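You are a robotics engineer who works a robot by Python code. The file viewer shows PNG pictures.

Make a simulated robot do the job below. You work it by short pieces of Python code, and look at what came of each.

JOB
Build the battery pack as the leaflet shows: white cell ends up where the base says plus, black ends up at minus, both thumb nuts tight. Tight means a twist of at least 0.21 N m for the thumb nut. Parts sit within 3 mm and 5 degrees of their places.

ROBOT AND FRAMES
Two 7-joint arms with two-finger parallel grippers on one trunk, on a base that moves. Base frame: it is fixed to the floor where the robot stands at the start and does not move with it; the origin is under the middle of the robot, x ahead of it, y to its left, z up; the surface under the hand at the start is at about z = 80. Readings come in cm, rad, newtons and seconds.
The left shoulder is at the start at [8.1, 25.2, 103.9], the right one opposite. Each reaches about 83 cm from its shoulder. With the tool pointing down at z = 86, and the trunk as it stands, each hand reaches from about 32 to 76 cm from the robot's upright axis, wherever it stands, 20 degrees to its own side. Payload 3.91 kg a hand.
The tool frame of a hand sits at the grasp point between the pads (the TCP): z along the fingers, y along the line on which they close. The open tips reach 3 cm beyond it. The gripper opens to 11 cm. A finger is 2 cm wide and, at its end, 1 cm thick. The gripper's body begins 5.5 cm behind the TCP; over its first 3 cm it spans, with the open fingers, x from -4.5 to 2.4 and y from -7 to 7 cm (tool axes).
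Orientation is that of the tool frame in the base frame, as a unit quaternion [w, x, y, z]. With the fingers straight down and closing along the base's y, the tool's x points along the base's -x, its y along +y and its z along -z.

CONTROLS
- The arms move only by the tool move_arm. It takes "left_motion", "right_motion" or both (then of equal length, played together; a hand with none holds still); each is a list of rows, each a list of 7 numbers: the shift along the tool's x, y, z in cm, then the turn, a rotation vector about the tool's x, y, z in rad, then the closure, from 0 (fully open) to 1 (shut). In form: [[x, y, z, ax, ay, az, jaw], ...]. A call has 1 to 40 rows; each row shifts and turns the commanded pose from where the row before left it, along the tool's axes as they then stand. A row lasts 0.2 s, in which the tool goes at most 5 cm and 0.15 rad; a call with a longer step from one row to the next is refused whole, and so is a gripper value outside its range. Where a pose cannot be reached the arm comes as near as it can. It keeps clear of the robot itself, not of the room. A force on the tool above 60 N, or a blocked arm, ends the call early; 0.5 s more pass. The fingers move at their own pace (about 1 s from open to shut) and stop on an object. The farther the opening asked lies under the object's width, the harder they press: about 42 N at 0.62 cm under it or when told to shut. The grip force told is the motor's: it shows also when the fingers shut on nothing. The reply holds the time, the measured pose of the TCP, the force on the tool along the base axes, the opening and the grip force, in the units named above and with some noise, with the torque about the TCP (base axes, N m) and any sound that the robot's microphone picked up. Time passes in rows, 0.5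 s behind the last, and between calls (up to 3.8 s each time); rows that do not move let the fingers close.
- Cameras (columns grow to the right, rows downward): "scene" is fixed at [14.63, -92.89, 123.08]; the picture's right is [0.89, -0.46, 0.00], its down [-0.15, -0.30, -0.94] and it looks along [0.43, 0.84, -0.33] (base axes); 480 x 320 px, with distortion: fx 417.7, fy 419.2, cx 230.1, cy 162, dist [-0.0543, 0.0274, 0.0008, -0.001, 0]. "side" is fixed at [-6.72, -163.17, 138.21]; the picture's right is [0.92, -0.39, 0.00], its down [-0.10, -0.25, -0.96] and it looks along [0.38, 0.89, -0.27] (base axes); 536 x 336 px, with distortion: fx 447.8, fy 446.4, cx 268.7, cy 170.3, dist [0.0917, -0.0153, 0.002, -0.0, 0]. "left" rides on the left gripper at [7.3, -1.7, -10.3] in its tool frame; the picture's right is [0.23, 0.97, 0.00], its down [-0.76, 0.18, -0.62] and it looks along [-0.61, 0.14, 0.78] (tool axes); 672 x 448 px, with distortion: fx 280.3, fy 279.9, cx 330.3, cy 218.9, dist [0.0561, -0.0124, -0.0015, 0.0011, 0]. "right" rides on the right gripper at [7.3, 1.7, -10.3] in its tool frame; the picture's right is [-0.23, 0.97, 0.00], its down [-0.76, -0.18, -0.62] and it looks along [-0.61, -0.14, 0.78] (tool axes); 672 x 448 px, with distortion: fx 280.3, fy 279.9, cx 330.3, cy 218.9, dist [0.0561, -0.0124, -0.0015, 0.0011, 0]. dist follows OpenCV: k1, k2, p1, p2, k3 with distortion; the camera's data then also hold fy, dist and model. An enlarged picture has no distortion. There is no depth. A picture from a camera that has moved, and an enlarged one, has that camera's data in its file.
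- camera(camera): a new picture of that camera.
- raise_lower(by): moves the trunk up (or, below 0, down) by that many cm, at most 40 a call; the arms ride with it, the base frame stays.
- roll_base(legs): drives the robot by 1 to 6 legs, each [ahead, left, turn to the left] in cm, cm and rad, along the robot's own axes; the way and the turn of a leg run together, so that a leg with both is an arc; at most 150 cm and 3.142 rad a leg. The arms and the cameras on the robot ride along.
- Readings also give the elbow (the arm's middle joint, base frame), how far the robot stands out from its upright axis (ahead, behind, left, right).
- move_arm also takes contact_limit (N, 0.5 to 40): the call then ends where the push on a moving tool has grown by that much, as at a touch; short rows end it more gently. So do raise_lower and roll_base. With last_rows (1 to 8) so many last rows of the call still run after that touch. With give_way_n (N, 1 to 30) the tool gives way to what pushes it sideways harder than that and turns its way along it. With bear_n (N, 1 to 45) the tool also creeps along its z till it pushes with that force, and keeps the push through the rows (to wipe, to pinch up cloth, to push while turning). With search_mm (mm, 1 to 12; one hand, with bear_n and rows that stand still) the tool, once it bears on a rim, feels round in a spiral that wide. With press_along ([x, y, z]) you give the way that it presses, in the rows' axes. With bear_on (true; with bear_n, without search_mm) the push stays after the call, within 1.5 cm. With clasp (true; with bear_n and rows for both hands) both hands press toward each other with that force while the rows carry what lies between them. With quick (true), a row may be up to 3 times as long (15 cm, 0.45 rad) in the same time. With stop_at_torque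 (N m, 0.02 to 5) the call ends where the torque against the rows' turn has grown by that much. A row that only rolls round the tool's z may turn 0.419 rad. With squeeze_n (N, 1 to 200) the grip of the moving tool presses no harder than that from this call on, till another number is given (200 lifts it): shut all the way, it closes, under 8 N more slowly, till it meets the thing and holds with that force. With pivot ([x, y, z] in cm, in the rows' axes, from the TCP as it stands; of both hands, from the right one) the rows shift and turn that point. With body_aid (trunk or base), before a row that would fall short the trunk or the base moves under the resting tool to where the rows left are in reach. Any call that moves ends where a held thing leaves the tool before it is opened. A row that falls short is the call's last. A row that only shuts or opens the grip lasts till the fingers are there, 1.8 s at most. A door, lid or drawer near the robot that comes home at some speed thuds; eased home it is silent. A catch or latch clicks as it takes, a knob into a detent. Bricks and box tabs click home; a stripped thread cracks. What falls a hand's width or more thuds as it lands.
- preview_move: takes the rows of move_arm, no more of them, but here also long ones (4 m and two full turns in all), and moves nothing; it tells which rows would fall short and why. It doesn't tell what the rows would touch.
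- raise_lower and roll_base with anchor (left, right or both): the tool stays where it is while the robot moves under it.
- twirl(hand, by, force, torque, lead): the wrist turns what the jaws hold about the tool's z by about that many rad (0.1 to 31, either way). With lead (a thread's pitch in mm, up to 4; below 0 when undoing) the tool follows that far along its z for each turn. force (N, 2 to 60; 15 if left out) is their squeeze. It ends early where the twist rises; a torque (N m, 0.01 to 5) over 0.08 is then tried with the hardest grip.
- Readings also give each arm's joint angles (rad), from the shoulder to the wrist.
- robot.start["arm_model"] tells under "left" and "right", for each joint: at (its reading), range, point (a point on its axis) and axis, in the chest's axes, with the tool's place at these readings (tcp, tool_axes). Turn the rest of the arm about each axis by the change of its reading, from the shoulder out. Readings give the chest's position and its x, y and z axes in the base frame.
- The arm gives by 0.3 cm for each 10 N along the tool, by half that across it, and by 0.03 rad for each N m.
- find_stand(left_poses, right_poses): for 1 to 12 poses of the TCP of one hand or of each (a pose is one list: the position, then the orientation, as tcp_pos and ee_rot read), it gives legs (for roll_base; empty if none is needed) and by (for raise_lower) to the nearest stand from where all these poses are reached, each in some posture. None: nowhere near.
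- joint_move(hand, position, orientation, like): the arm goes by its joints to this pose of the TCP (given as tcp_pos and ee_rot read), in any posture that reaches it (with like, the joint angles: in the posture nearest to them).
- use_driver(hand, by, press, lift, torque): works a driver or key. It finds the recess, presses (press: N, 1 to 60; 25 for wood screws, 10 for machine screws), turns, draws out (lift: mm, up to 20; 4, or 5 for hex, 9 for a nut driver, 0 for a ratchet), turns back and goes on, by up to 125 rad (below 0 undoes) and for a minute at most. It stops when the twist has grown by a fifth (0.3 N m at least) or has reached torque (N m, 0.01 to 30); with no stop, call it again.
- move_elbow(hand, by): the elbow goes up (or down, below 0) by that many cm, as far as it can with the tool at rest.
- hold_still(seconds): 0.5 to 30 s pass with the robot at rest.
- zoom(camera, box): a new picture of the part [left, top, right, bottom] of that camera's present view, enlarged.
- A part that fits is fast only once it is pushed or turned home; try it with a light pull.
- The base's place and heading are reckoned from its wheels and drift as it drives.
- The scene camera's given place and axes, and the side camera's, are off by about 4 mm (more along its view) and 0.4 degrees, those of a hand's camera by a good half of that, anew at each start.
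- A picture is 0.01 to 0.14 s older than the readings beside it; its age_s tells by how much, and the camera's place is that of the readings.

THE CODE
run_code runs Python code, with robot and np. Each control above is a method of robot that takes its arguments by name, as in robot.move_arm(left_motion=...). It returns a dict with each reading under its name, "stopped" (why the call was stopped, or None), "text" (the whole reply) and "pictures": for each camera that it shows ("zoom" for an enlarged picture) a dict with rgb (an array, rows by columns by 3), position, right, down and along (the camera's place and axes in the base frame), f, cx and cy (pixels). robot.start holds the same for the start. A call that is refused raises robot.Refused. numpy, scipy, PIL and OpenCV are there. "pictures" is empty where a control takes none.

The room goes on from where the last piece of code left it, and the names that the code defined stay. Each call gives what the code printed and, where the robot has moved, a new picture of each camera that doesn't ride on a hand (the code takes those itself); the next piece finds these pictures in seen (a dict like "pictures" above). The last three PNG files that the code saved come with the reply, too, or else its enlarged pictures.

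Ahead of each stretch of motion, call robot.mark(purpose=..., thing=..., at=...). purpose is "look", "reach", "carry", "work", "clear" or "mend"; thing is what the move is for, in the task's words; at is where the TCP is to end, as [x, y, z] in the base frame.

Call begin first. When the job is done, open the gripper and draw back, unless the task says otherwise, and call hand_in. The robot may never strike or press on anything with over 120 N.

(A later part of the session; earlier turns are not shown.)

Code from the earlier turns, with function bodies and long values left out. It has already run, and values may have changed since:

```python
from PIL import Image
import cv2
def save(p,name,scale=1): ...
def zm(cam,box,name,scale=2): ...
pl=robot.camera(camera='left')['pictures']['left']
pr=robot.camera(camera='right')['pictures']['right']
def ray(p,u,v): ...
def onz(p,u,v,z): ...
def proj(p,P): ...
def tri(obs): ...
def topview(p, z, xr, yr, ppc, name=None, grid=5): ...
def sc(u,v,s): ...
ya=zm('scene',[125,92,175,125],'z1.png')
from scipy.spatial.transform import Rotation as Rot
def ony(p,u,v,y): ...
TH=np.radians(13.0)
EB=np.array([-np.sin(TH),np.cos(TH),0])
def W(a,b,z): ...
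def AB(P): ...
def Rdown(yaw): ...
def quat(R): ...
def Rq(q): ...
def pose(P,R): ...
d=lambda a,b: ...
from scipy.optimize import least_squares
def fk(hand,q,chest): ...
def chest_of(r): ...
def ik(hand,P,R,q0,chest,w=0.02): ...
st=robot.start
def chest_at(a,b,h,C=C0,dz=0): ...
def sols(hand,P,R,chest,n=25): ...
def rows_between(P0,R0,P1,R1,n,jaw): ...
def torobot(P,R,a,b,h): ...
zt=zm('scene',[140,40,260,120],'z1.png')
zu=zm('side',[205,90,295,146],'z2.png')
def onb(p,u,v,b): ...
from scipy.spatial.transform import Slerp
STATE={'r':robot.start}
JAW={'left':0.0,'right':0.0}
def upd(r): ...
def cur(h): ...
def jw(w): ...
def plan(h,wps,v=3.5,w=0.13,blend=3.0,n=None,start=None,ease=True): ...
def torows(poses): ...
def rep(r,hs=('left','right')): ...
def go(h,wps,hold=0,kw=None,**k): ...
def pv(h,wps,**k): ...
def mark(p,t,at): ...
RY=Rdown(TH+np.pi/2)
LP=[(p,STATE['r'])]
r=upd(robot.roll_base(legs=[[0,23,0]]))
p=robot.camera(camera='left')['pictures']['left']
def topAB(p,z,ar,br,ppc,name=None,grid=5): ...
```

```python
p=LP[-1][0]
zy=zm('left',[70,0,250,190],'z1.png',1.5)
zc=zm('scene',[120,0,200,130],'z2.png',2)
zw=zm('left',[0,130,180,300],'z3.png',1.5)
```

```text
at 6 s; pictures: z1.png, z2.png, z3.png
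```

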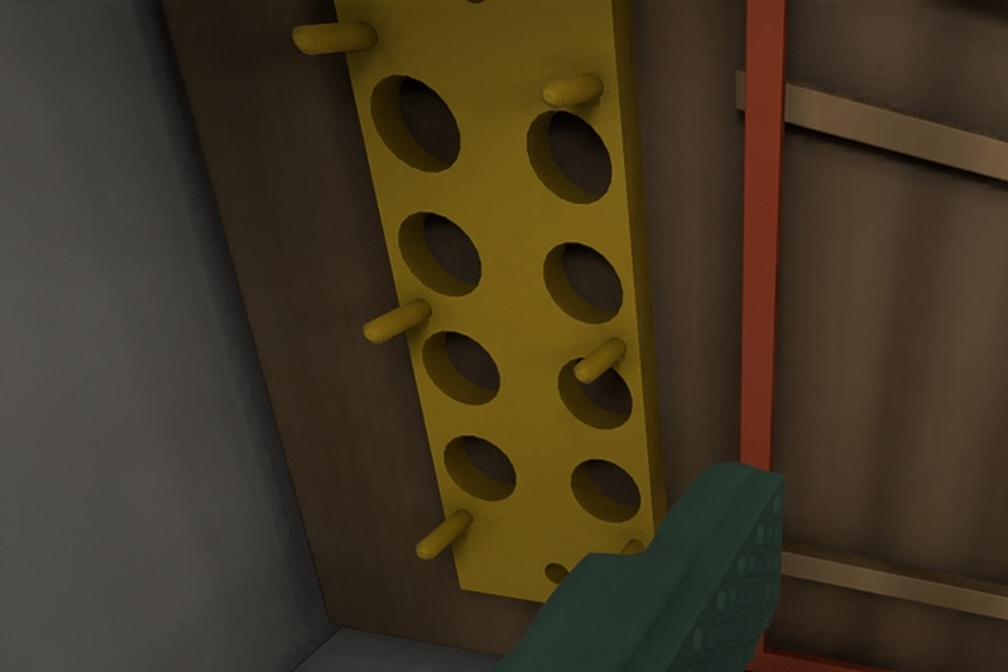

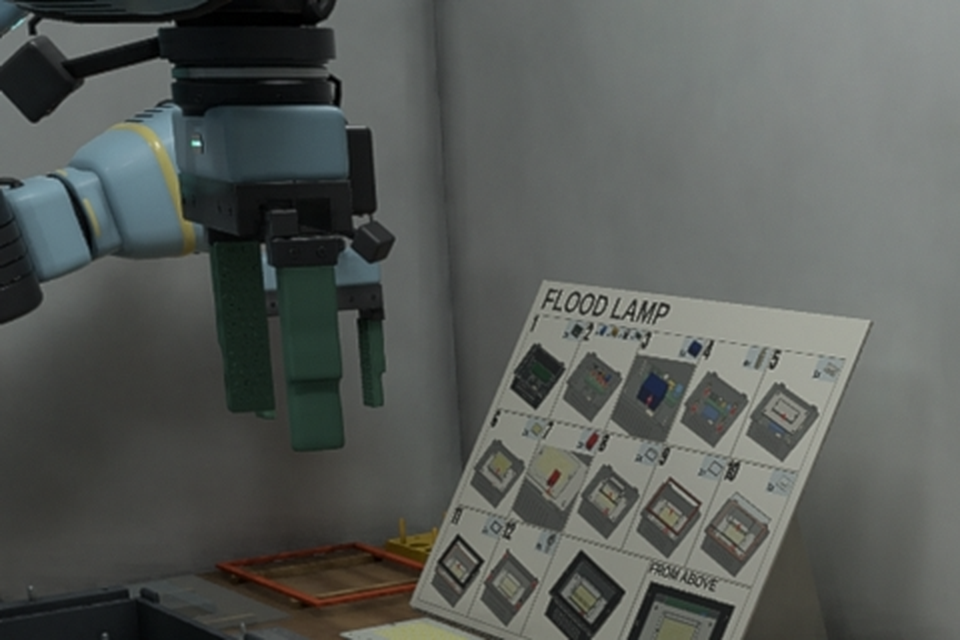

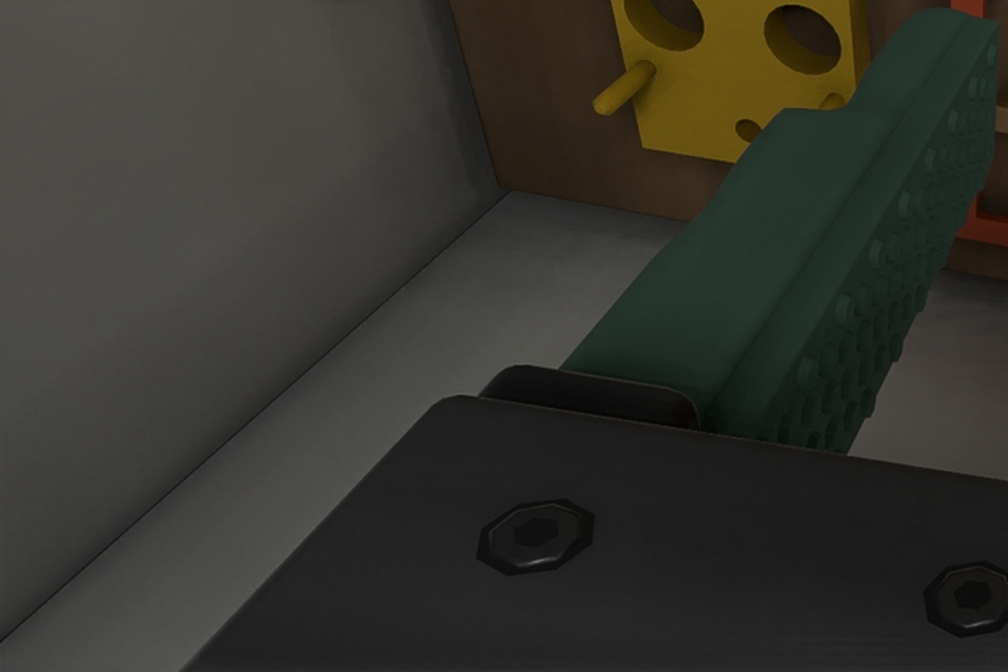

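```python
def planline(p,u,v):
    o,d=ray(p,u,v); o=AB(o)[:2]; d=AB(d)[:2]; return o,d/np.linalg.norm(d)
def isect(l1,l2):
    t=np.linalg.solve(np.array([l1[1],-l2[1]]).T,l2[0]-l1[0]); return l1[0]+t[0]*l1[1]
for A_ in ((511,192),(0,641)):
    for B_ in ((436,20),(462,470)):
        print(isect(planline(zw,*sc(*A_,1.5)),planline(zc,*sc(*B_,2))))
H=[(415,123),(440,254),(461,368),(480,468),(569,157),(583,282),(595,392),(606,491),(557,573)]
for z in (81.2,81.5):
    print(z); 
    for u,v in H: print(AB(onz(zy,*sc(u,v,1.5),z)))
    print('edges',[AB(onz(zy,*sc(u,v,1.5),z))[:2] for u,v in [(460,589),(335,2),(611,2),(654,525)]])
print(tri([(zy,*sc(557,573,1.5)),(ya,*sc(421,332,2))]), AB(tri([(zy,*sc(557,573,1.5)),(ya,*sc(421,332,2))])[0]))
print('leaflet TL',AB(onz(zc,*sc(543,281,2),106.9)),AB(onb(zc,*sc(543,281,2),58.5)))
```

```text
[94.035 79.89 ]
[93.827 79.665]
[94.132 80.057]
[93.923 79.83 ]
81.2
[91.274 67.09  81.2  ]
[91.176 69.911 81.2  ]
[91.097 72.724 81.2  ]
[91.003 75.517 81.2  ]
[87.849 67.004 81.2  ]
[87.756 69.787 81.2  ]
[87.672 72.582 81.2  ]
[87.581 75.43  81.2  ]
[89.209 78.468 81.2  ]
edges [array([92.153, 79.697]), array([92.568, 65.082]), array([86.681, 63.729]), array([86.283, 76.203])]
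81.5
[91.114 67.022 81.5  ]
[91.017 69.812 81.5  ]
[90.939 72.595 81.5  ]
[90.846 75.359 81.5  ]
[87.725 66.936 81.5  ]
[87.634 69.69  81.5  ]
[87.551 72.455 81.5  ]
[87.46  75.273 81.5  ]
[89.071 78.277 81.5  ]
edges [array([91.983, 79.494]), array([92.394, 65.035]), array([86.57 , 63.696]), array([86.177, 76.037])]
(array([68.633, 96.423, 81.466]), [0.558, 0.558]) [88.564 78.512 81.466]
leaflet TL [ 89.634  57.049 106.9  ] [ 90.56   58.5   106.744]
at 6 s; pictures: none, as the robot has not moved
```

```python
d=W(12,3.3,0)
mark('reach','yellow cell holder',W(86.5,71.2,99))
r=upd(robot.roll_base(legs=[[float(d[0]),float(d[1]),0]])); rep(r,('left',)); print(r['robot x, y, heading'],AB(list(r['robot x, y, heading'][:2])+[0]),r['stands out'])
p=robot.camera(camera='left')['pictures']['left']; save(p,'z1.png',1.5); LP.append((p,STATE['r']))
_=topAB(p,81.3,(80,100),(58,86),30,'z2.png',grid=2)
zm('side',[100,110,260,210],'z3.png')
```

```text
t=8.0 stopped=None
 left ab=[86.713 71.26  98.78 ] yaw=89.91 tilt(a,b)=[-0.02 -0.16] F=[ 0.3 -1.1 -0.5] M=[-0.06 -0.02  0.  ] open=9.01 grip=0.1 elbow=[ 57.3  67.6 110.4] q=[ 2.47  0.93 -1.65  0.69 -1.58  1.82 -1.6 ] 
 
[11.11, 28.46, -0.001] [17.227 25.231  0.   ] [63.5, 31.6, 65.3, 55.1]
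at 8 s; pictures: scene, side, z1.png, z2.png, z3.png
```

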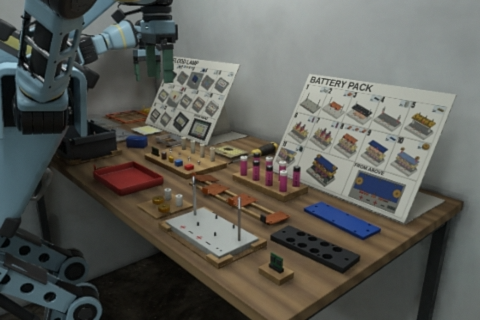

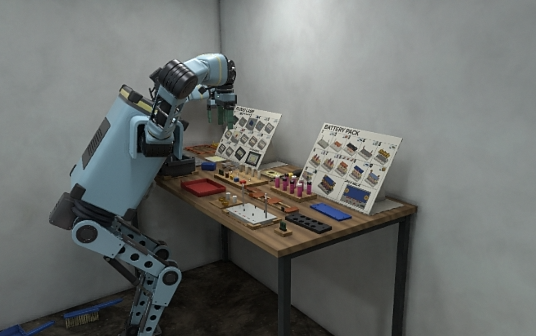

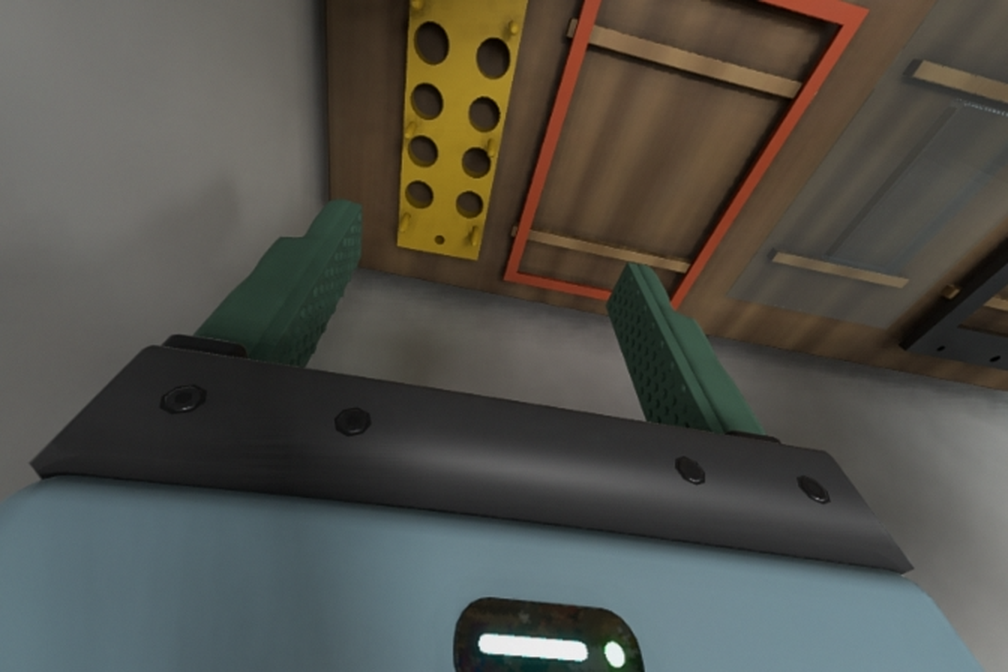

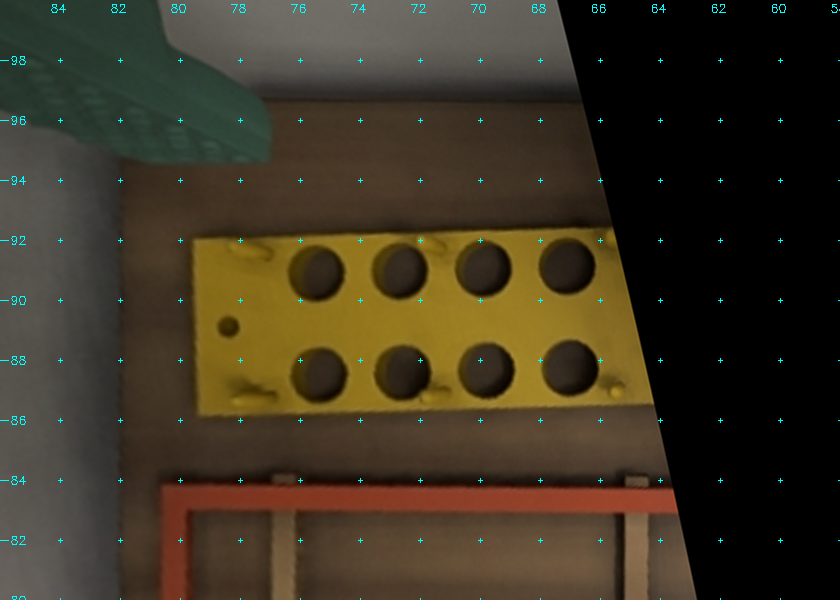

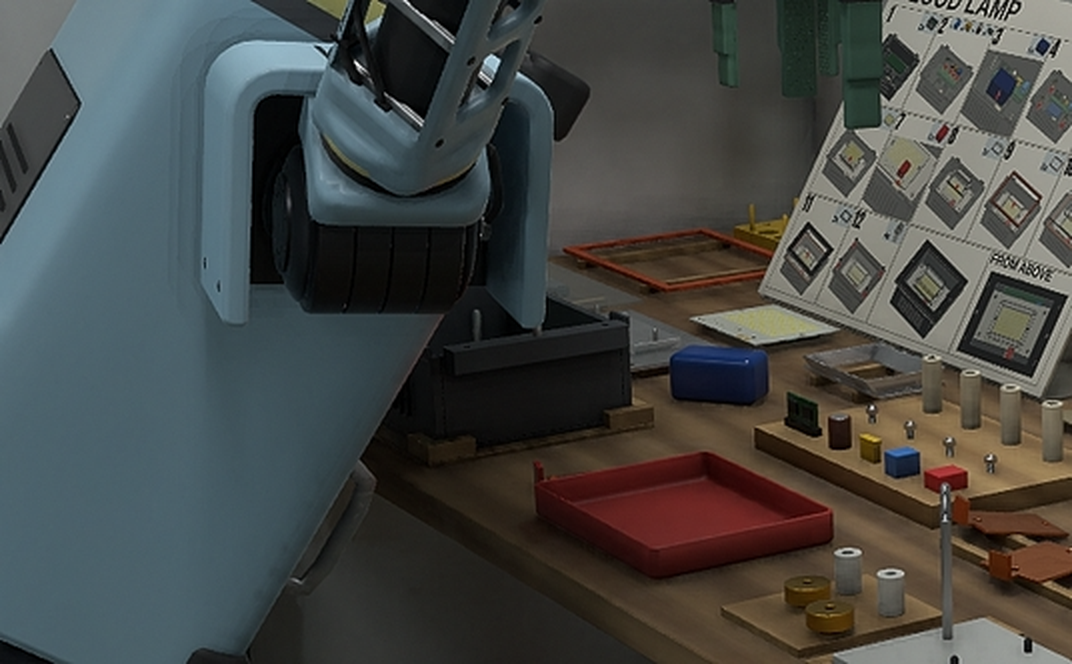

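```python
from scipy.ndimage import map_coordinates, gaussian_filter
RZT=Rot.from_euler('z',-TH).as_matrix()   # base -> table axes
CAL={'left':np.zeros(6),'right':np.zeros(6),'scene':np.zeros(6),'side':np.zeros(6)}
def camAB(p,cal=None):
    """camera dict in table axes, with mount correction"""
    c=CAL[p['cam']] if cal is None else cal
    R=RZT@np.array([p['right'],p['down'],p['along']],float).T
    U,_,Vt=np.linalg.svd(R); R=U@Vt
    pos=RZT@np.array(p['position'],float)+R@c[:3]; R=R@Rot.from_rotvec(c[3:]).as_matrix()
    q=dict(p); q.update(position=pos,right=R[:,0],down=R[:,1],along=R[:,2]); return q
VIEWS={}
def view(name,cam,n=4):
    ps=[robot.camera(camera=cam)['pictures'][cam] for i in range(n)]
    p=dict(ps[-1]); p['cam']=cam
    for k in ('position','right','down','along'): p[k]=np.mean([x[k] for x in ps],0)
    p['rgb']=np.mean([x['rgb'] for x in ps],0).round().astype(np.uint8)
    p['sd']=(np.std([x['position'] for x in ps],0),np.std([x['along'] for x in ps],0))
    p['name']=name; p['state']=STATE['r']; VIEWS[name]=p; return p
def zoomon(V,pts,margin=8,minw=112):
    uv=proj(camAB(V),np.array(pts,float)); H,Wd=V['rgb'].shape[:2]
    c=(uv.max(0)+uv.min(0))/2; s=uv.max(0)-uv.min(0)+2*margin
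    w=min(max(s[0],s[1]*Wd/H,minw),Wd); h=w*H/Wd
    l=np.clip(c[0]-w/2,0,Wd-w); t=np.clip(c[1]-h/2,0,H-h)
    z=dict(robot.zoom(camera=V['cam'],box=[int(l),int(t),int(l+w),int(t+h)])['pictures']['zoom'])
    for k in ('position','right','down','along'): z[k]=V[k]
    z['cam']=V['cam']; z['name']=V['name']; return z
def samp(z,uv):
    if '_f' not in z: z['_f']=[gaussian_filter(np.asarray(z['rgb'])[...,i].astype(float),0.7) for i in range(3)]
    return np.stack([map_coordinates(f,[uv[...,1],uv[...,0]],order=1,mode='constant',cval=np.nan) for f in z['_f']],-1)
def edgescan(z,P,N,rng,ns=41,pol=0,cz=None):
    """along P+t*N (3D), strongest colour edge; returns t, strength"""
    cz=cz or camAB(z); t=np.linspace(-rng,rng,ns); Q=P[:,None,:]+t[None,:,None]*N[:,None,:]
    I=samp(z,proj(cz,Q.reshape(-1,3)).reshape(len(P),ns,2)); I=np.sqrt(np.maximum(I,0)+4)
    G=np.gradient(I,axis=1); g=np.linalg.norm(G,axis=2)
    if pol: g=g*(np.sign(G.sum(2))==pol)
    g=np.nan_to_num(g); g=gaussian_filter(g,(0,0.8)); k=np.clip(g.argmax(1),1,ns-2); i=np.arange(len(P))
    a,b,c=g[i,k-1],g[i,k],g[i,k+1]; off=np.clip(0.5*(a-c)/np.minimum(a-2*b+c,-1e-9),-1,1)
    return t[k]+off*(t[1]-t[0]),b*(k>1)*(k<ns-2)
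def fitcirc(z,c,r,rng=0.25,pol=0,fixr=False,arc=(0,360),cz=None,ax=None):
    cz=cz or camAB(z); c=np.array(c,float); th=np.radians(np.linspace(arc[0],arc[1],90,endpoint=False))
    e1,e2=(np.array([1.,0,0]),np.array([0,1.,0])) if ax is None else ax
    n2=np.stack([np.cos(th),np.sin(th)],1); N=n2[:,:1]*e1+n2[:,1:]*e2; r0=r
    for rg in (rng,rng*0.5,min(rng*0.3,0.06)):
        t,s=edgescan(z,c+r*N,N,rg,pol=pol,cz=cz); ok=s>0.15*np.percentile(s,80)
        if ok.sum()<12: return None
        X=n2[ok]*(r+t[ok])[:,None]
        f=lambda x:np.linalg.norm(X-x[:2],axis=1)-(r0 if fixr else x[2])
        x=np.array([0,0,r])
        for fs in (rg*0.3,0.012): x=least_squares(f,x,loss='cauchy',f_scale=fs).x
        c=c+x[0]*e1+x[1]*e2; r=r0 if fixr else x[2]; inl=(np.abs(f(x))<0.015).sum()/90
    return dict(c=c,r=r,inl=inl,uv=proj(cz,c)[0])
def overlay(z,name,circles=(),pts=(),lines=(),scale=1.5,cz=None):
    cz=cz or camAB(z); im=cv2.resize(np.asarray(z['rgb']).astype(np.uint8),None,fx=scale,fy=scale,interpolation=cv2.INTER_CUBIC)
    m=im.mean(); 
    if m<80: im=(255*(im/255.)**0.75).astype(np.uint8)
    def px(P): return [tuple(int(round(((v+0.5)*scale-0.5)*16)) for v in np.clip(q,-3000,3000)) for q in proj(cz,np.array(P,float))]
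    for c,r in circles:
        th=np.linspace(0,2*np.pi,24,endpoint=False)
        for q in px(np.array(c)+r*np.stack([np.cos(th),np.sin(th),0*th],1)): cv2.circle(im,q,14,(0,255,255),-1,cv2.LINE_AA,4)
    for P in pts: cv2.circle(im,px([P])[0],24,(0,255,0),-1,cv2.LINE_AA,4)
    for L in lines:
        q=px(L)
        for a_,b_ in zip(q[:-1],q[1:]): cv2.line(im,a_,b_,(0,255,0),1,cv2.LINE_AA,4)
    Image.fromarray(im).save(name)
def place(loc,c,yaw):
    return np.array(loc,float)@Rot.from_euler('z',yaw).as_matrix().T+np.array(c,float)
def rigid2(loc,obs):
    loc=np.array(loc,float)[:,:2]; obs=np.array(obs,float)[:,:2]; a=loc-loc.mean(0); b=obs-obs.mean(0)
    yaw=np.arctan2((a[:,0]*b[:,1]-a[:,1]*b[:,0]).sum(),(a*b).sum()); R=np.array([[np.cos(yaw),-np.sin(yaw)],[np.sin(yaw),np.cos(yaw)]])
    s=((a@R.T)*b).sum()/(a*a).sum(); c=obs.mean(0)-R@loc.mean(0)
    return c,yaw,s,np.abs(a@R.T*s-b).max()
CELLH=[(a_,b_,0) for a_ in (-1.7,1.7) for b_ in (4.2,1.4,-1.4,-4.2)]
V=view('Ly1','left'); print(V['sd'])
g=place(CELLH+[(0,7.2,0)],(89.35,71.2,81.3),np.radians(1.8))
z=zoomon(V,g,margin=16); fs=[fitcirc(z,c,0.93 if i<8 else 0.35) for i,c in enumerate(g)]
for f in fs: print(f)
overlay(z,'z1.png',circles=[(f['c'],f['r']) for f in fs]); print(rigid2(CELLH,[f['c'] for f in fs[:8]]))
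YOBS=[(z,fs)]
g2=place(CELLH+[(0,7.2,0)],(89.35,71.2,81.3),np.radians(1.8)); zy['cam']='left'
fs0=[fitcirc(zy,c,0.93 if i<8 else 0.35) for i,c in enumerate(g2)]; print(rigid2(CELLH,[f['c'] for f in fs0[:8]]))
```

```text
(array([0., 0., 0.]), array([0., 0., 0.]))
{'c': array([87.482, 75.404, 81.3  ]), 'r': np.float64(0.9361862369280133), 'inl': np.float64(0.9111111111111111), 'uv': array([361.113, 336.413])}
{'c': array([87.561, 72.614, 81.3  ]), 'r': np.float64(0.9370741013963859), 'inl': np.float64(0.8222222222222222), 'uv': array([373.828, 260.737])}
{'c': array([87.633, 69.824, 81.3  ]), 'r': np.float64(0.9417405490034246), 'inl': np.float64(0.9222222222222223), 'uv': array([388.445, 174.99 ])}
{'c': array([87.713, 67.033, 81.3  ]), 'r': np.float64(0.942686520408055), 'inl': np.float64(0.8777777777777778), 'uv': array([404.922,  76.895])}
{'c': array([90.871, 75.505, 81.3  ]), 'r': np.float64(0.9369014942737028), 'inl': np.float64(0.8555555555555555), 'uv': array([269.543, 318.904])}
{'c': array([90.952, 72.716, 81.3  ]), 'r': np.float64(0.939733681789073), 'inl': np.float64(0.8222222222222222), 'uv': array([276.598, 240.946])}
{'c': array([91.034, 69.928, 81.3  ]), 'r': np.float64(0.9415982774264389), 'inl': np.float64(0.9111111111111111), 'uv': array([284.54, 152.46])}
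{'c': array([91.113, 67.132, 81.3  ]), 'r': np.float64(0.9439095528617717), 'inl': np.float64(0.9333333333333333), 'uv': array([293.771,  50.778])}
{'c': array([89.085, 78.431, 81.3  ]), 'r': np.float64(0.34384282234122554), 'inl': np.float64(0.8222222222222222), 'uv': array([306.455, 400.282])}
(array([89.295, 71.27 ]), np.float64(0.028537137801534215), np.float64(0.9974331951039345), np.float64(0.006883224441025737))
(array([89.383, 71.245]), np.float64(0.030469384379035763), np.float64(0.9993800143073766), np.float64(0.007571857482715494))
at 8 s; pictures: z1.png
```

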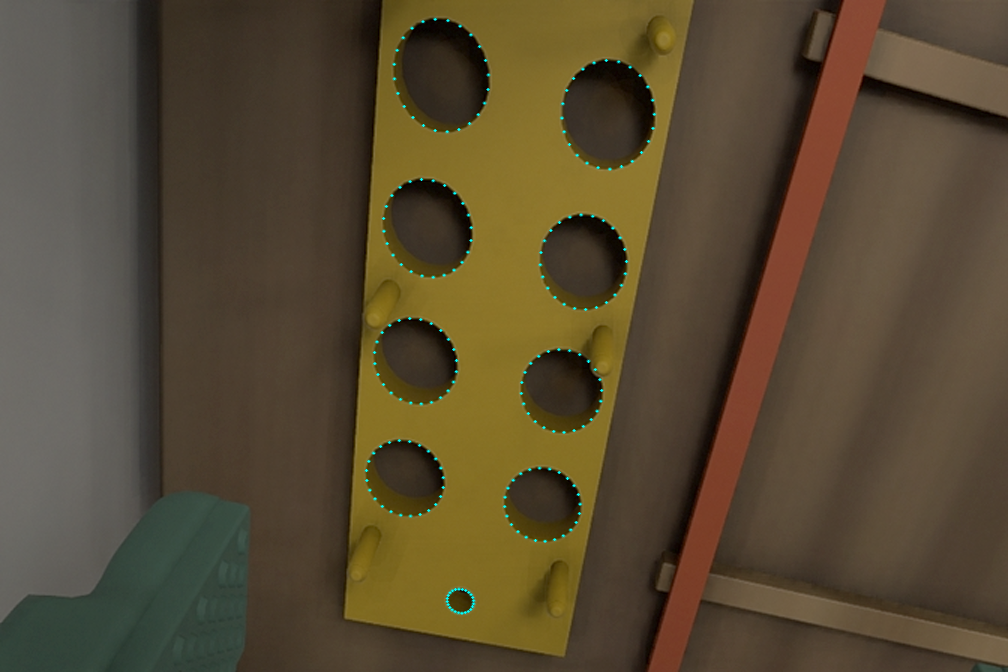

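```python
def RD(deg): return Rdown(TH+np.radians(deg))
wp=[(W(89.3,71.27,91.5),RD(91.65),jw(7.8)),(W(89.3,71.27,87.5),None,None)]
pv('left',wp,v=2.5)
mark('reach','yellow cell holder',W(89.3,71.27,83.2))
r=go('left',wp,v=2.5)
V=view('Ly2','left')
g=place(CELLH+[(0,7.2,0)],(89.3,71.27,81.25),np.radians(1.65))
z=zoomon(V,g,margin=26); fs=[fitcirc(z,c,0.94 if i<8 else 0.35) for i,c in enumerate(g)]
for f in fs: print(f)
overlay(z,'z1.png',circles=[(f['c'],f['r']) for f in fs if f]); print(rigid2(CELLH,[f['c'] for f in fs[:8]]))
YOBS.append((z,fs)); save(V,'z2.png',1.5)
```

```text
7 every row is in reach
t=9.9 stopped=None
 left ab=[89.159 71.322 87.74 ] yaw=91.54 tilt(a,b)=[0.25 0.06] F=[ 0.3 -0.4 -0.3] M=[0.05 0.02 0.  ] open=7.86 grip=0.1 elbow=[ 58.8  66.2 105.3] q=[ 2.24  0.89 -1.62  0.6  -1.55  1.61 -1.61] 
 left joints allow a turn about the tool's z of: [1.396, -4.538]
{'c': array([87.476, 75.537, 81.25 ]), 'r': np.float64(0.938033170091317), 'inl': np.float64(0.8555555555555555), 'uv': array([345.61 , 342.136])}
{'c': array([87.544, 72.746, 81.25 ]), 'r': np.float64(0.943978970822419), 'inl': np.float64(0.8555555555555555), 'uv': array([366.792, 273.413])}
{'c': array([87.619, 69.953, 81.25 ]), 'r': np.float64(0.945096637083754), 'inl': np.float64(0.9444444444444444), 'uv': array([391.95 , 190.925])}
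{'c': array([87.686, 67.147, 81.25 ]), 'r': np.float64(0.9516523253059608), 'inl': np.float64(0.9222222222222223), 'uv': array([423.129,  89.806])}
{'c': array([90.879, 75.639, 81.25 ]), 'r': np.float64(0.9433744783515352), 'inl': np.float64(0.8444444444444444), 'uv': array([249.318, 324.115])}
{'c': array([90.955, 72.845, 81.25 ]), 'r': np.float64(0.9443561584381415), 'inl': np.float64(0.7333333333333333), 'uv': array([261.89 , 251.863])}
{'c': array([91.029, 70.05 , 81.25 ]), 'r': np.float64(0.9479425517612882), 'inl': np.float64(0.9555555555555556), 'uv': array([277.092, 164.82 ])}
{'c': array([91.099, 67.243, 81.25 ]), 'r': np.float64(0.9517409823040848), 'inl': np.float64(0.9888888888888889), 'uv': array([295.985,  57.503])}
{'c': array([89.095, 78.567, 81.25 ]), 'r': np.float64(0.34280480713528055), 'inl': np.float64(0.8111111111111111), 'uv': array([282.932, 396.467])}
(array([89.286, 71.395]), np.float64(0.02648678845181816), np.float64(1.0002500046027663), np.float64(0.01249325153086911))
at 10 s; pictures: scene, side, z1.png, z2.png
```

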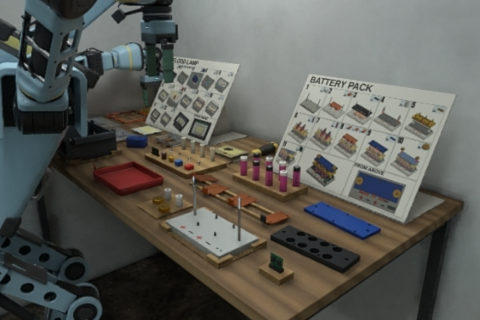

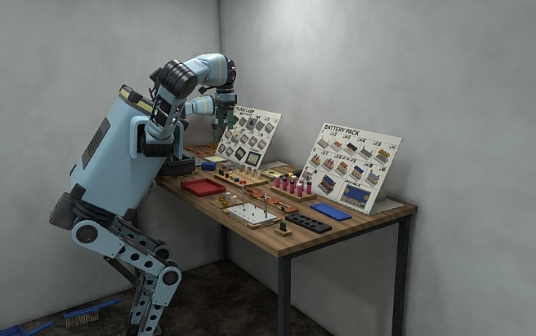

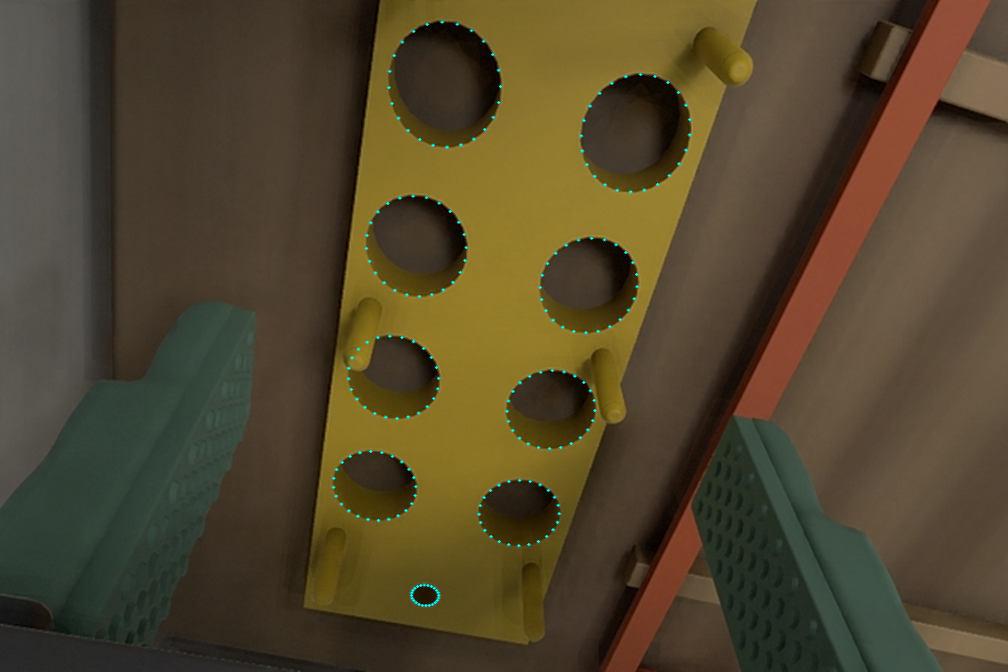

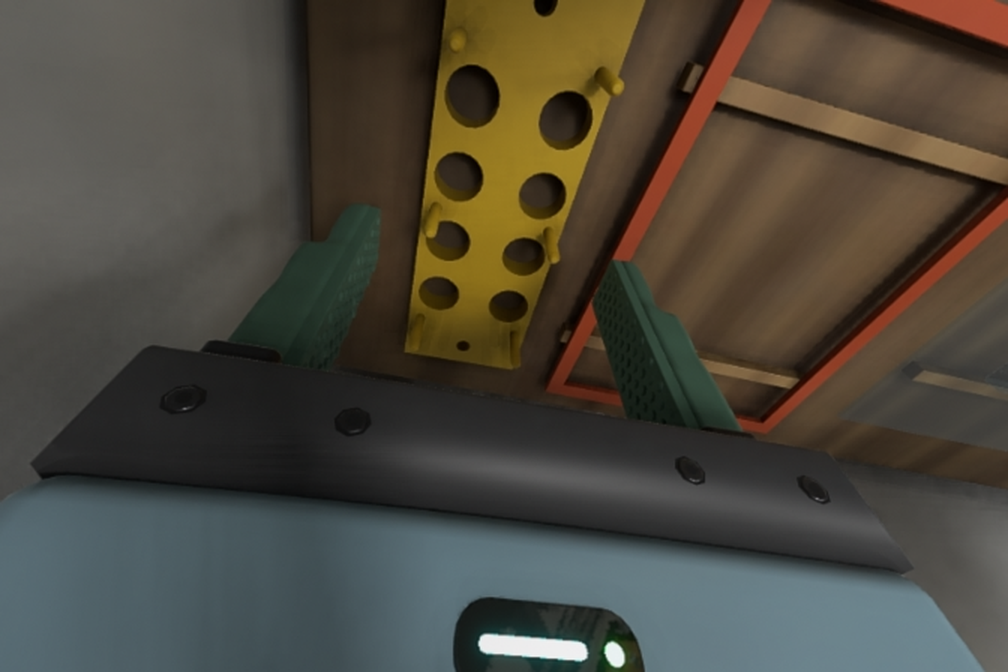

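```python
YL=np.array(CELLH+[(0,7.2,0)],float)
obs=[(zy,fs0,1)]+[(z_,f_,0) for z_,f_ in YOBS]
def res(x):
    out=[]
    for z_,f_,drv in obs:
        P=place(YL,x[6:9]+(np.r_[x[10:12],0] if drv else 0),x[9]+(x[12] if drv else 0)); uv=proj(camAB(z_,x[:6]),P)
        out+=list(((uv-np.array([f['uv'] for f in f_]))/0.25).ravel())
    return np.r_[out,x[:3]/0.2,x[3:6]/0.004,x[10:12]/0.1,x[12]/0.002]
s=least_squares(res,np.r_[np.zeros(6),89.3,71.3,81.25,0.028,0,0,0]); print(s.x.round(4),np.std(s.fun)); print(np.sqrt(np.diag(np.linalg.inv(s.jac.T@s.jac))).round(4))
CAL['left']=s.x[:6].copy(); YC=s.x[6:9]; YY=s.x[9]
z=YOBS[-1][0]
for i in (0,1,2,4,5,6):
    c=place(YL[i],YC,YY); best=[]
    for dz in np.arange(0.8,2.0,0.02):
        th=np.radians(np.linspace(60,120,20)); N=np.stack([np.cos(th),np.sin(th),0*th],1); P=c-[0,0,dz]+0.945*N
        cz=camAB(z); I1=samp(z,proj(cz,P+0.02*N)); I0=samp(z,proj(cz,P-0.02*N)); best.append((np.linalg.norm(I1-I0,axis=1).mean(),dz))
    print(max(best))
def toolAB(r,h): return RZT@np.array(r[h+'_tcp_pos'],float), RZT@Rq(r[h+'_ee_rot'])
def fingerlines(r,h):
    P,R=toolAB(r,h); w=r[h+'_opening']/2; L=[]
    for s_ in (-1,1):
        L.append([P+R@np.array(p) for p in [(1,s_*w,0),(1,s_*w,3),(-1,s_*w,3),(-1,s_*w,0)]])
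        L.append([P+R@np.array(p) for p in [(1,s_*w,3),(1,s_*(w+1),3),(1,s_*(w+1),1.5)]])
    return L
V=VIEWS['Ly2']; L=fingerlines(V['state'],'left')
zA=zoomon(V,L[0]+L[1]); zB=zoomon(V,L[2]+L[3]); overlay(zA,'z1.png',lines=L); overlay(zB,'z2.png',lines=L)
```

```text
[ 0.061  0.145  0.068 -0.008  0.002 -0.003 89.141 71.641 81.398  0.031  0.082  0.024 -0.   ] 0.6051468030655536
[0.193 0.19  0.197 0.001 0.002 0.002 0.192 0.189 0.199 0.003 0.012 0.038 0.001]
(np.float64(2.2975381993806003), np.float64(1.1600000000000004))
(np.float64(6.643640193490228), np.float64(1.1800000000000004))
(np.float64(8.482106435126314), np.float64(1.1600000000000004))
(np.float64(4.668173229708929), np.float64(1.1800000000000004))
(np.float64(6.59590212800074), np.float64(1.1800000000000004))
(np.float64(8.38720638723216), np.float64(1.1600000000000004))
at 10 s; pictures: z1.png, z2.png
```

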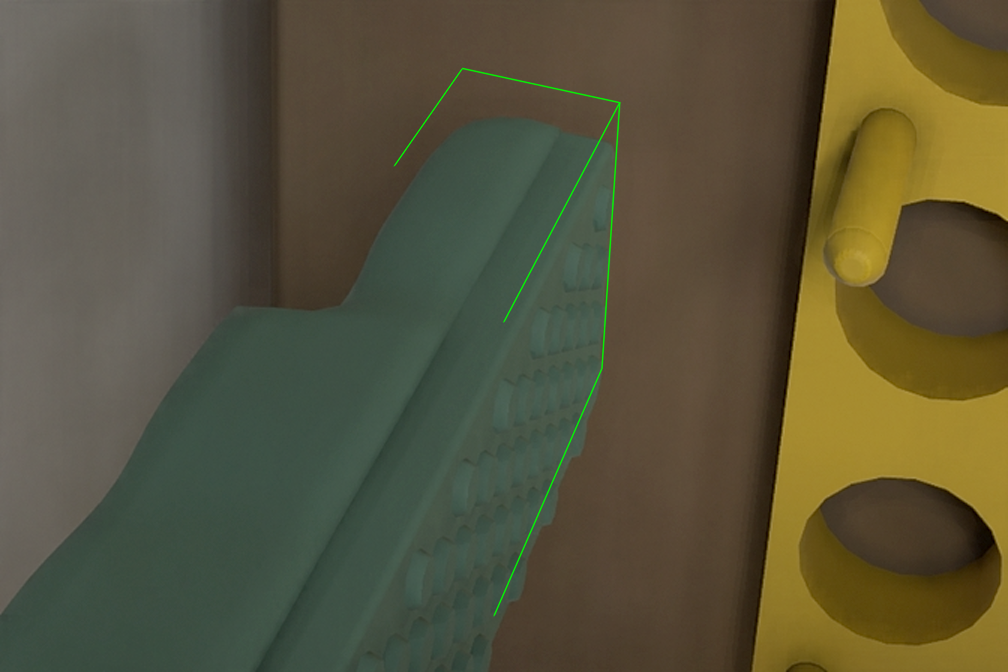

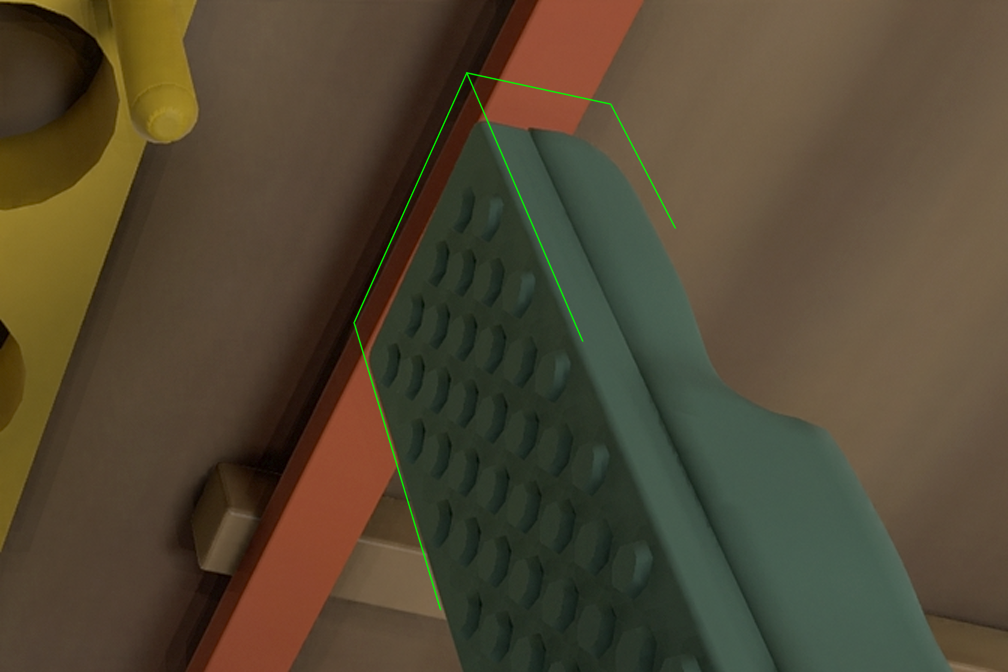

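```python
mark('reach','yellow cell holder',W(89.15,71.45,83.4))
r=go('left',[(W(89.15,71.45,83.4),RD(91.7),None)],v=1.5,kw=dict(contact_limit=6))
def grip(h,j,hold=1,**kw):
    r=upd(robot.move_arm(**{h+'_motion':[[0,0,0,0,0,0,j]]*(1+hold)},**kw)); JAW[h]=j; rep(r,(h,)); return r
if not r['stopped'] and abs(AB(r['left_tcp_pos'])[0]-89.15)<0.3:
    r=grip('left',1.0)
V=view('Ly3','left'); save(V,'z1.png',1.5)
```

```text
t=12.0 stopped=None
 left ab=[89.183 71.337 83.13 ] yaw=91.79 tilt(a,b)=[-0.09 -0.07] F=[-0.3 -0.8  0.2] M=[ 0.02  0.05 -0.01] open=7.86 grip=0.0 elbow=[ 58.8  66.2 103. ] q=[ 2.15  0.89 -1.61  0.59 -1.53  1.54 -1.61] 
 left joints allow a turn about the tool's z of: [1.396, -4.538]
t=13.1 stopped=None
 left ab=[89.19  71.325 83.14 ] yaw=91.79 tilt(a,b)=[-0.18 -0.15] F=[-0.6  0.4  0.1] M=[0.02 0.01 0.  ] open=5.88 grip=42.0 elbow=[ 58.8  66.2 103. ] q=[ 2.15  0.89 -1.61  0.59 -1.53  1.54 -1.62] 
 left joints allow a turn about the tool's z of: [1.396, -4.538]
at 13 s; pictures: scene, side, z1.png
```

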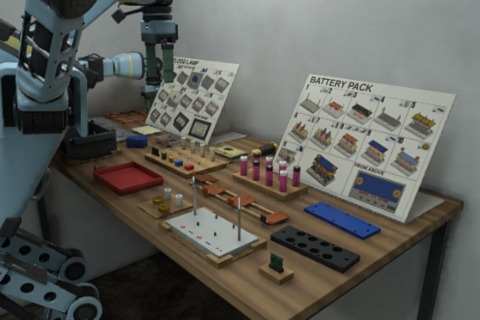

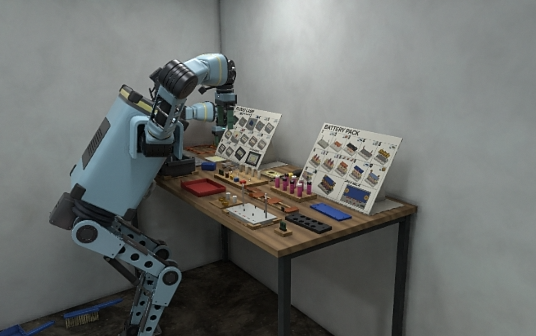

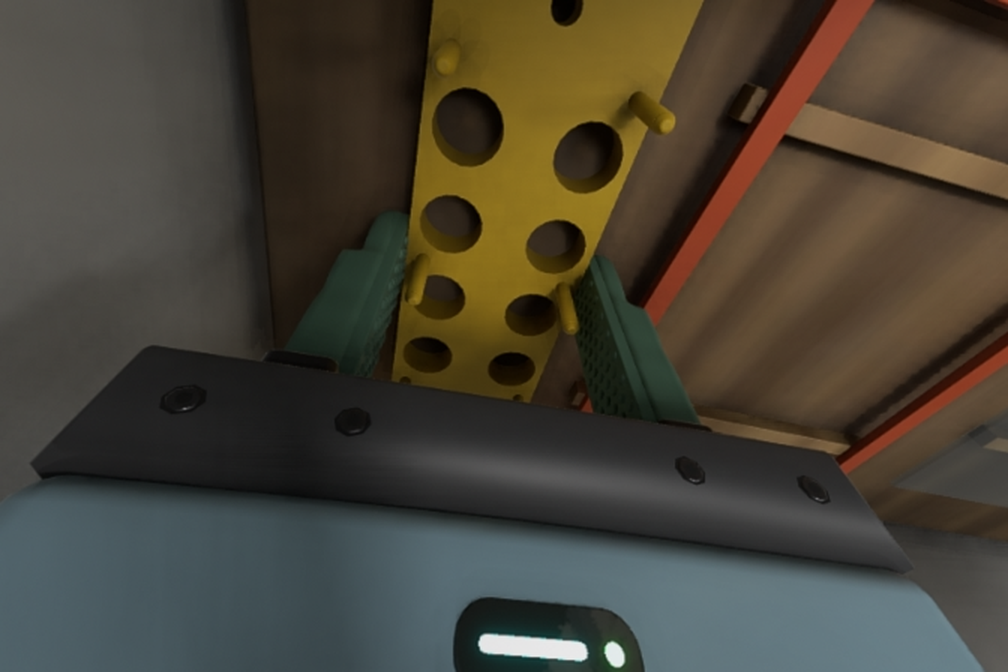

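```python
rr=robot.camera(camera='left'); print(rr.keys(), rr['text'])
def campose(p): 
    R=np.array([p['right'],p['down'],p['along']],float).T; U,_,Vt=np.linalg.svd(R); return np.array(p['position'],float),U@Vt
for h,p in (('left',pl),('right',pr)):
    cp,cR=campose(p); R=Rq(st[h+'_ee_rot']); print(h,R.T@(cp-st[h+'_tcp_pos']),(R.T@cR).T.round(4).tolist())
for nm in ('Ly1','Ly2','Ly3'):
    V=VIEWS[nm]; cp,cR=campose(V); s_=V['state']; R=Rq(s_['left_ee_rot']); print(nm,R.T@(cp-s_['left_tcp_pos']),(R.T@cR).T.round(4).tolist(),s_['left_ee_rot'])
print(rr['pictures']['left']['position'],VIEWS['Ly3']['position'])
```

```text
dict_keys(['stopped', 'text', 'taken', 'pictures']) taken
left [  7.4   -1.65 -10.18] [[0.2274, 0.9738, -0.0004], [-0.7611, 0.1775, -0.6238], [-0.6074, 0.1421, 0.7816]]
right [  7.22   1.92 -10.31] [[-0.2262, 0.9741, 0.001], [-0.7605, -0.176, -0.6251], [-0.6087, -0.1421, 0.7806]]
Ly1 [  7.198  -1.554 -10.32 ] [[0.2263, 0.9741, 0.0004], [-0.7634, 0.1776, -0.6211], [-0.605, 0.1403, 0.7838]] [0.001, 0.782, -0.623, 0.001]
Ly2 [  7.224  -1.681 -10.189] [[0.2238, 0.9746, -0.001], [-0.7627, 0.1745, -0.6228], [-0.6068, 0.1401, 0.7824]] [-0.002, 0.791, -0.612, 0.001]
Ly3 [  7.148  -1.675 -10.368] [[0.2265, 0.974, 0.0019], [-0.7622, 0.1784, -0.6223], [-0.6065, 0.1395, 0.7828]] [0.002, 0.792, -0.61, 0.0]
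[74.33 83.11 93.52] [74.33 83.11 93.52]
at 13 s; pictures: none, as the robot has not moved
```

```python
mark('carry','yellow cell holder',W(80,69,97))
r=go('left',[(W(89.1,71.3,89),None,None),(W(80,69.5,97),RD(90),None)],v=3.0)
for i in range(3):
    p=robot.camera(camera='left')['pictures']['left']; p2=robot.camera(camera='right')['pictures']['right']
    print(r['left_tcp_pos'],r['left_ee_rot'],p['position'],p['along'],'|',r['right_tcp_pos'],p2['position'],np.array(p2['along']).round(4).tolist())
    if i<2: r=upd(robot.hold_still(seconds=0.5))
V=view('Ly4','left',1); save(V,'z1.png',1.5)
```

```text
t=15.0 stopped=None
 left ab=[80.052 69.75  97.1  ] yaw=90.07 tilt(a,b)=[ 0.12 -0.34] F=[-0.7 -0.4 -1. ] M=[-0.03 -0.02  0.04] open=5.88 grip=41.7 elbow=[ 50.6  74.6 107.5] q=[ 2.43  1.23 -1.55  1.26 -1.56  1.86 -1.3 ] 
 left joints allow a turn about the tool's z of: [1.571, -4.189]
[62.31, 85.97, 97.1] [0.001, 0.783, -0.622, 0.003] [ 65.47  79.2  107.35] [-0.274  0.555 -0.785] | [45.74, 3.03, 111.3] [ 38.61   4.93 121.61] [0.6069, -0.1412, -0.7821]
[62.34, 85.97, 97.07] [0.002, 0.783, -0.622, 0.003] [ 65.51  79.2  107.31] [-0.275  0.555 -0.785] | [45.75, 3.03, 111.3] [ 38.62   4.94 121.61] [0.607, -0.1413, -0.782]
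[62.35, 85.96, 97.06] [0.002, 0.783, -0.622, 0.003] [ 65.63  79.01 107.27] [-0.274  0.554 -0.786] | [45.75, 3.03, 111.3] [ 38.62   4.94 121.61] [0.607, -0.1414, -0.782]
at 16 s; pictures: scene, side, z1.png
```

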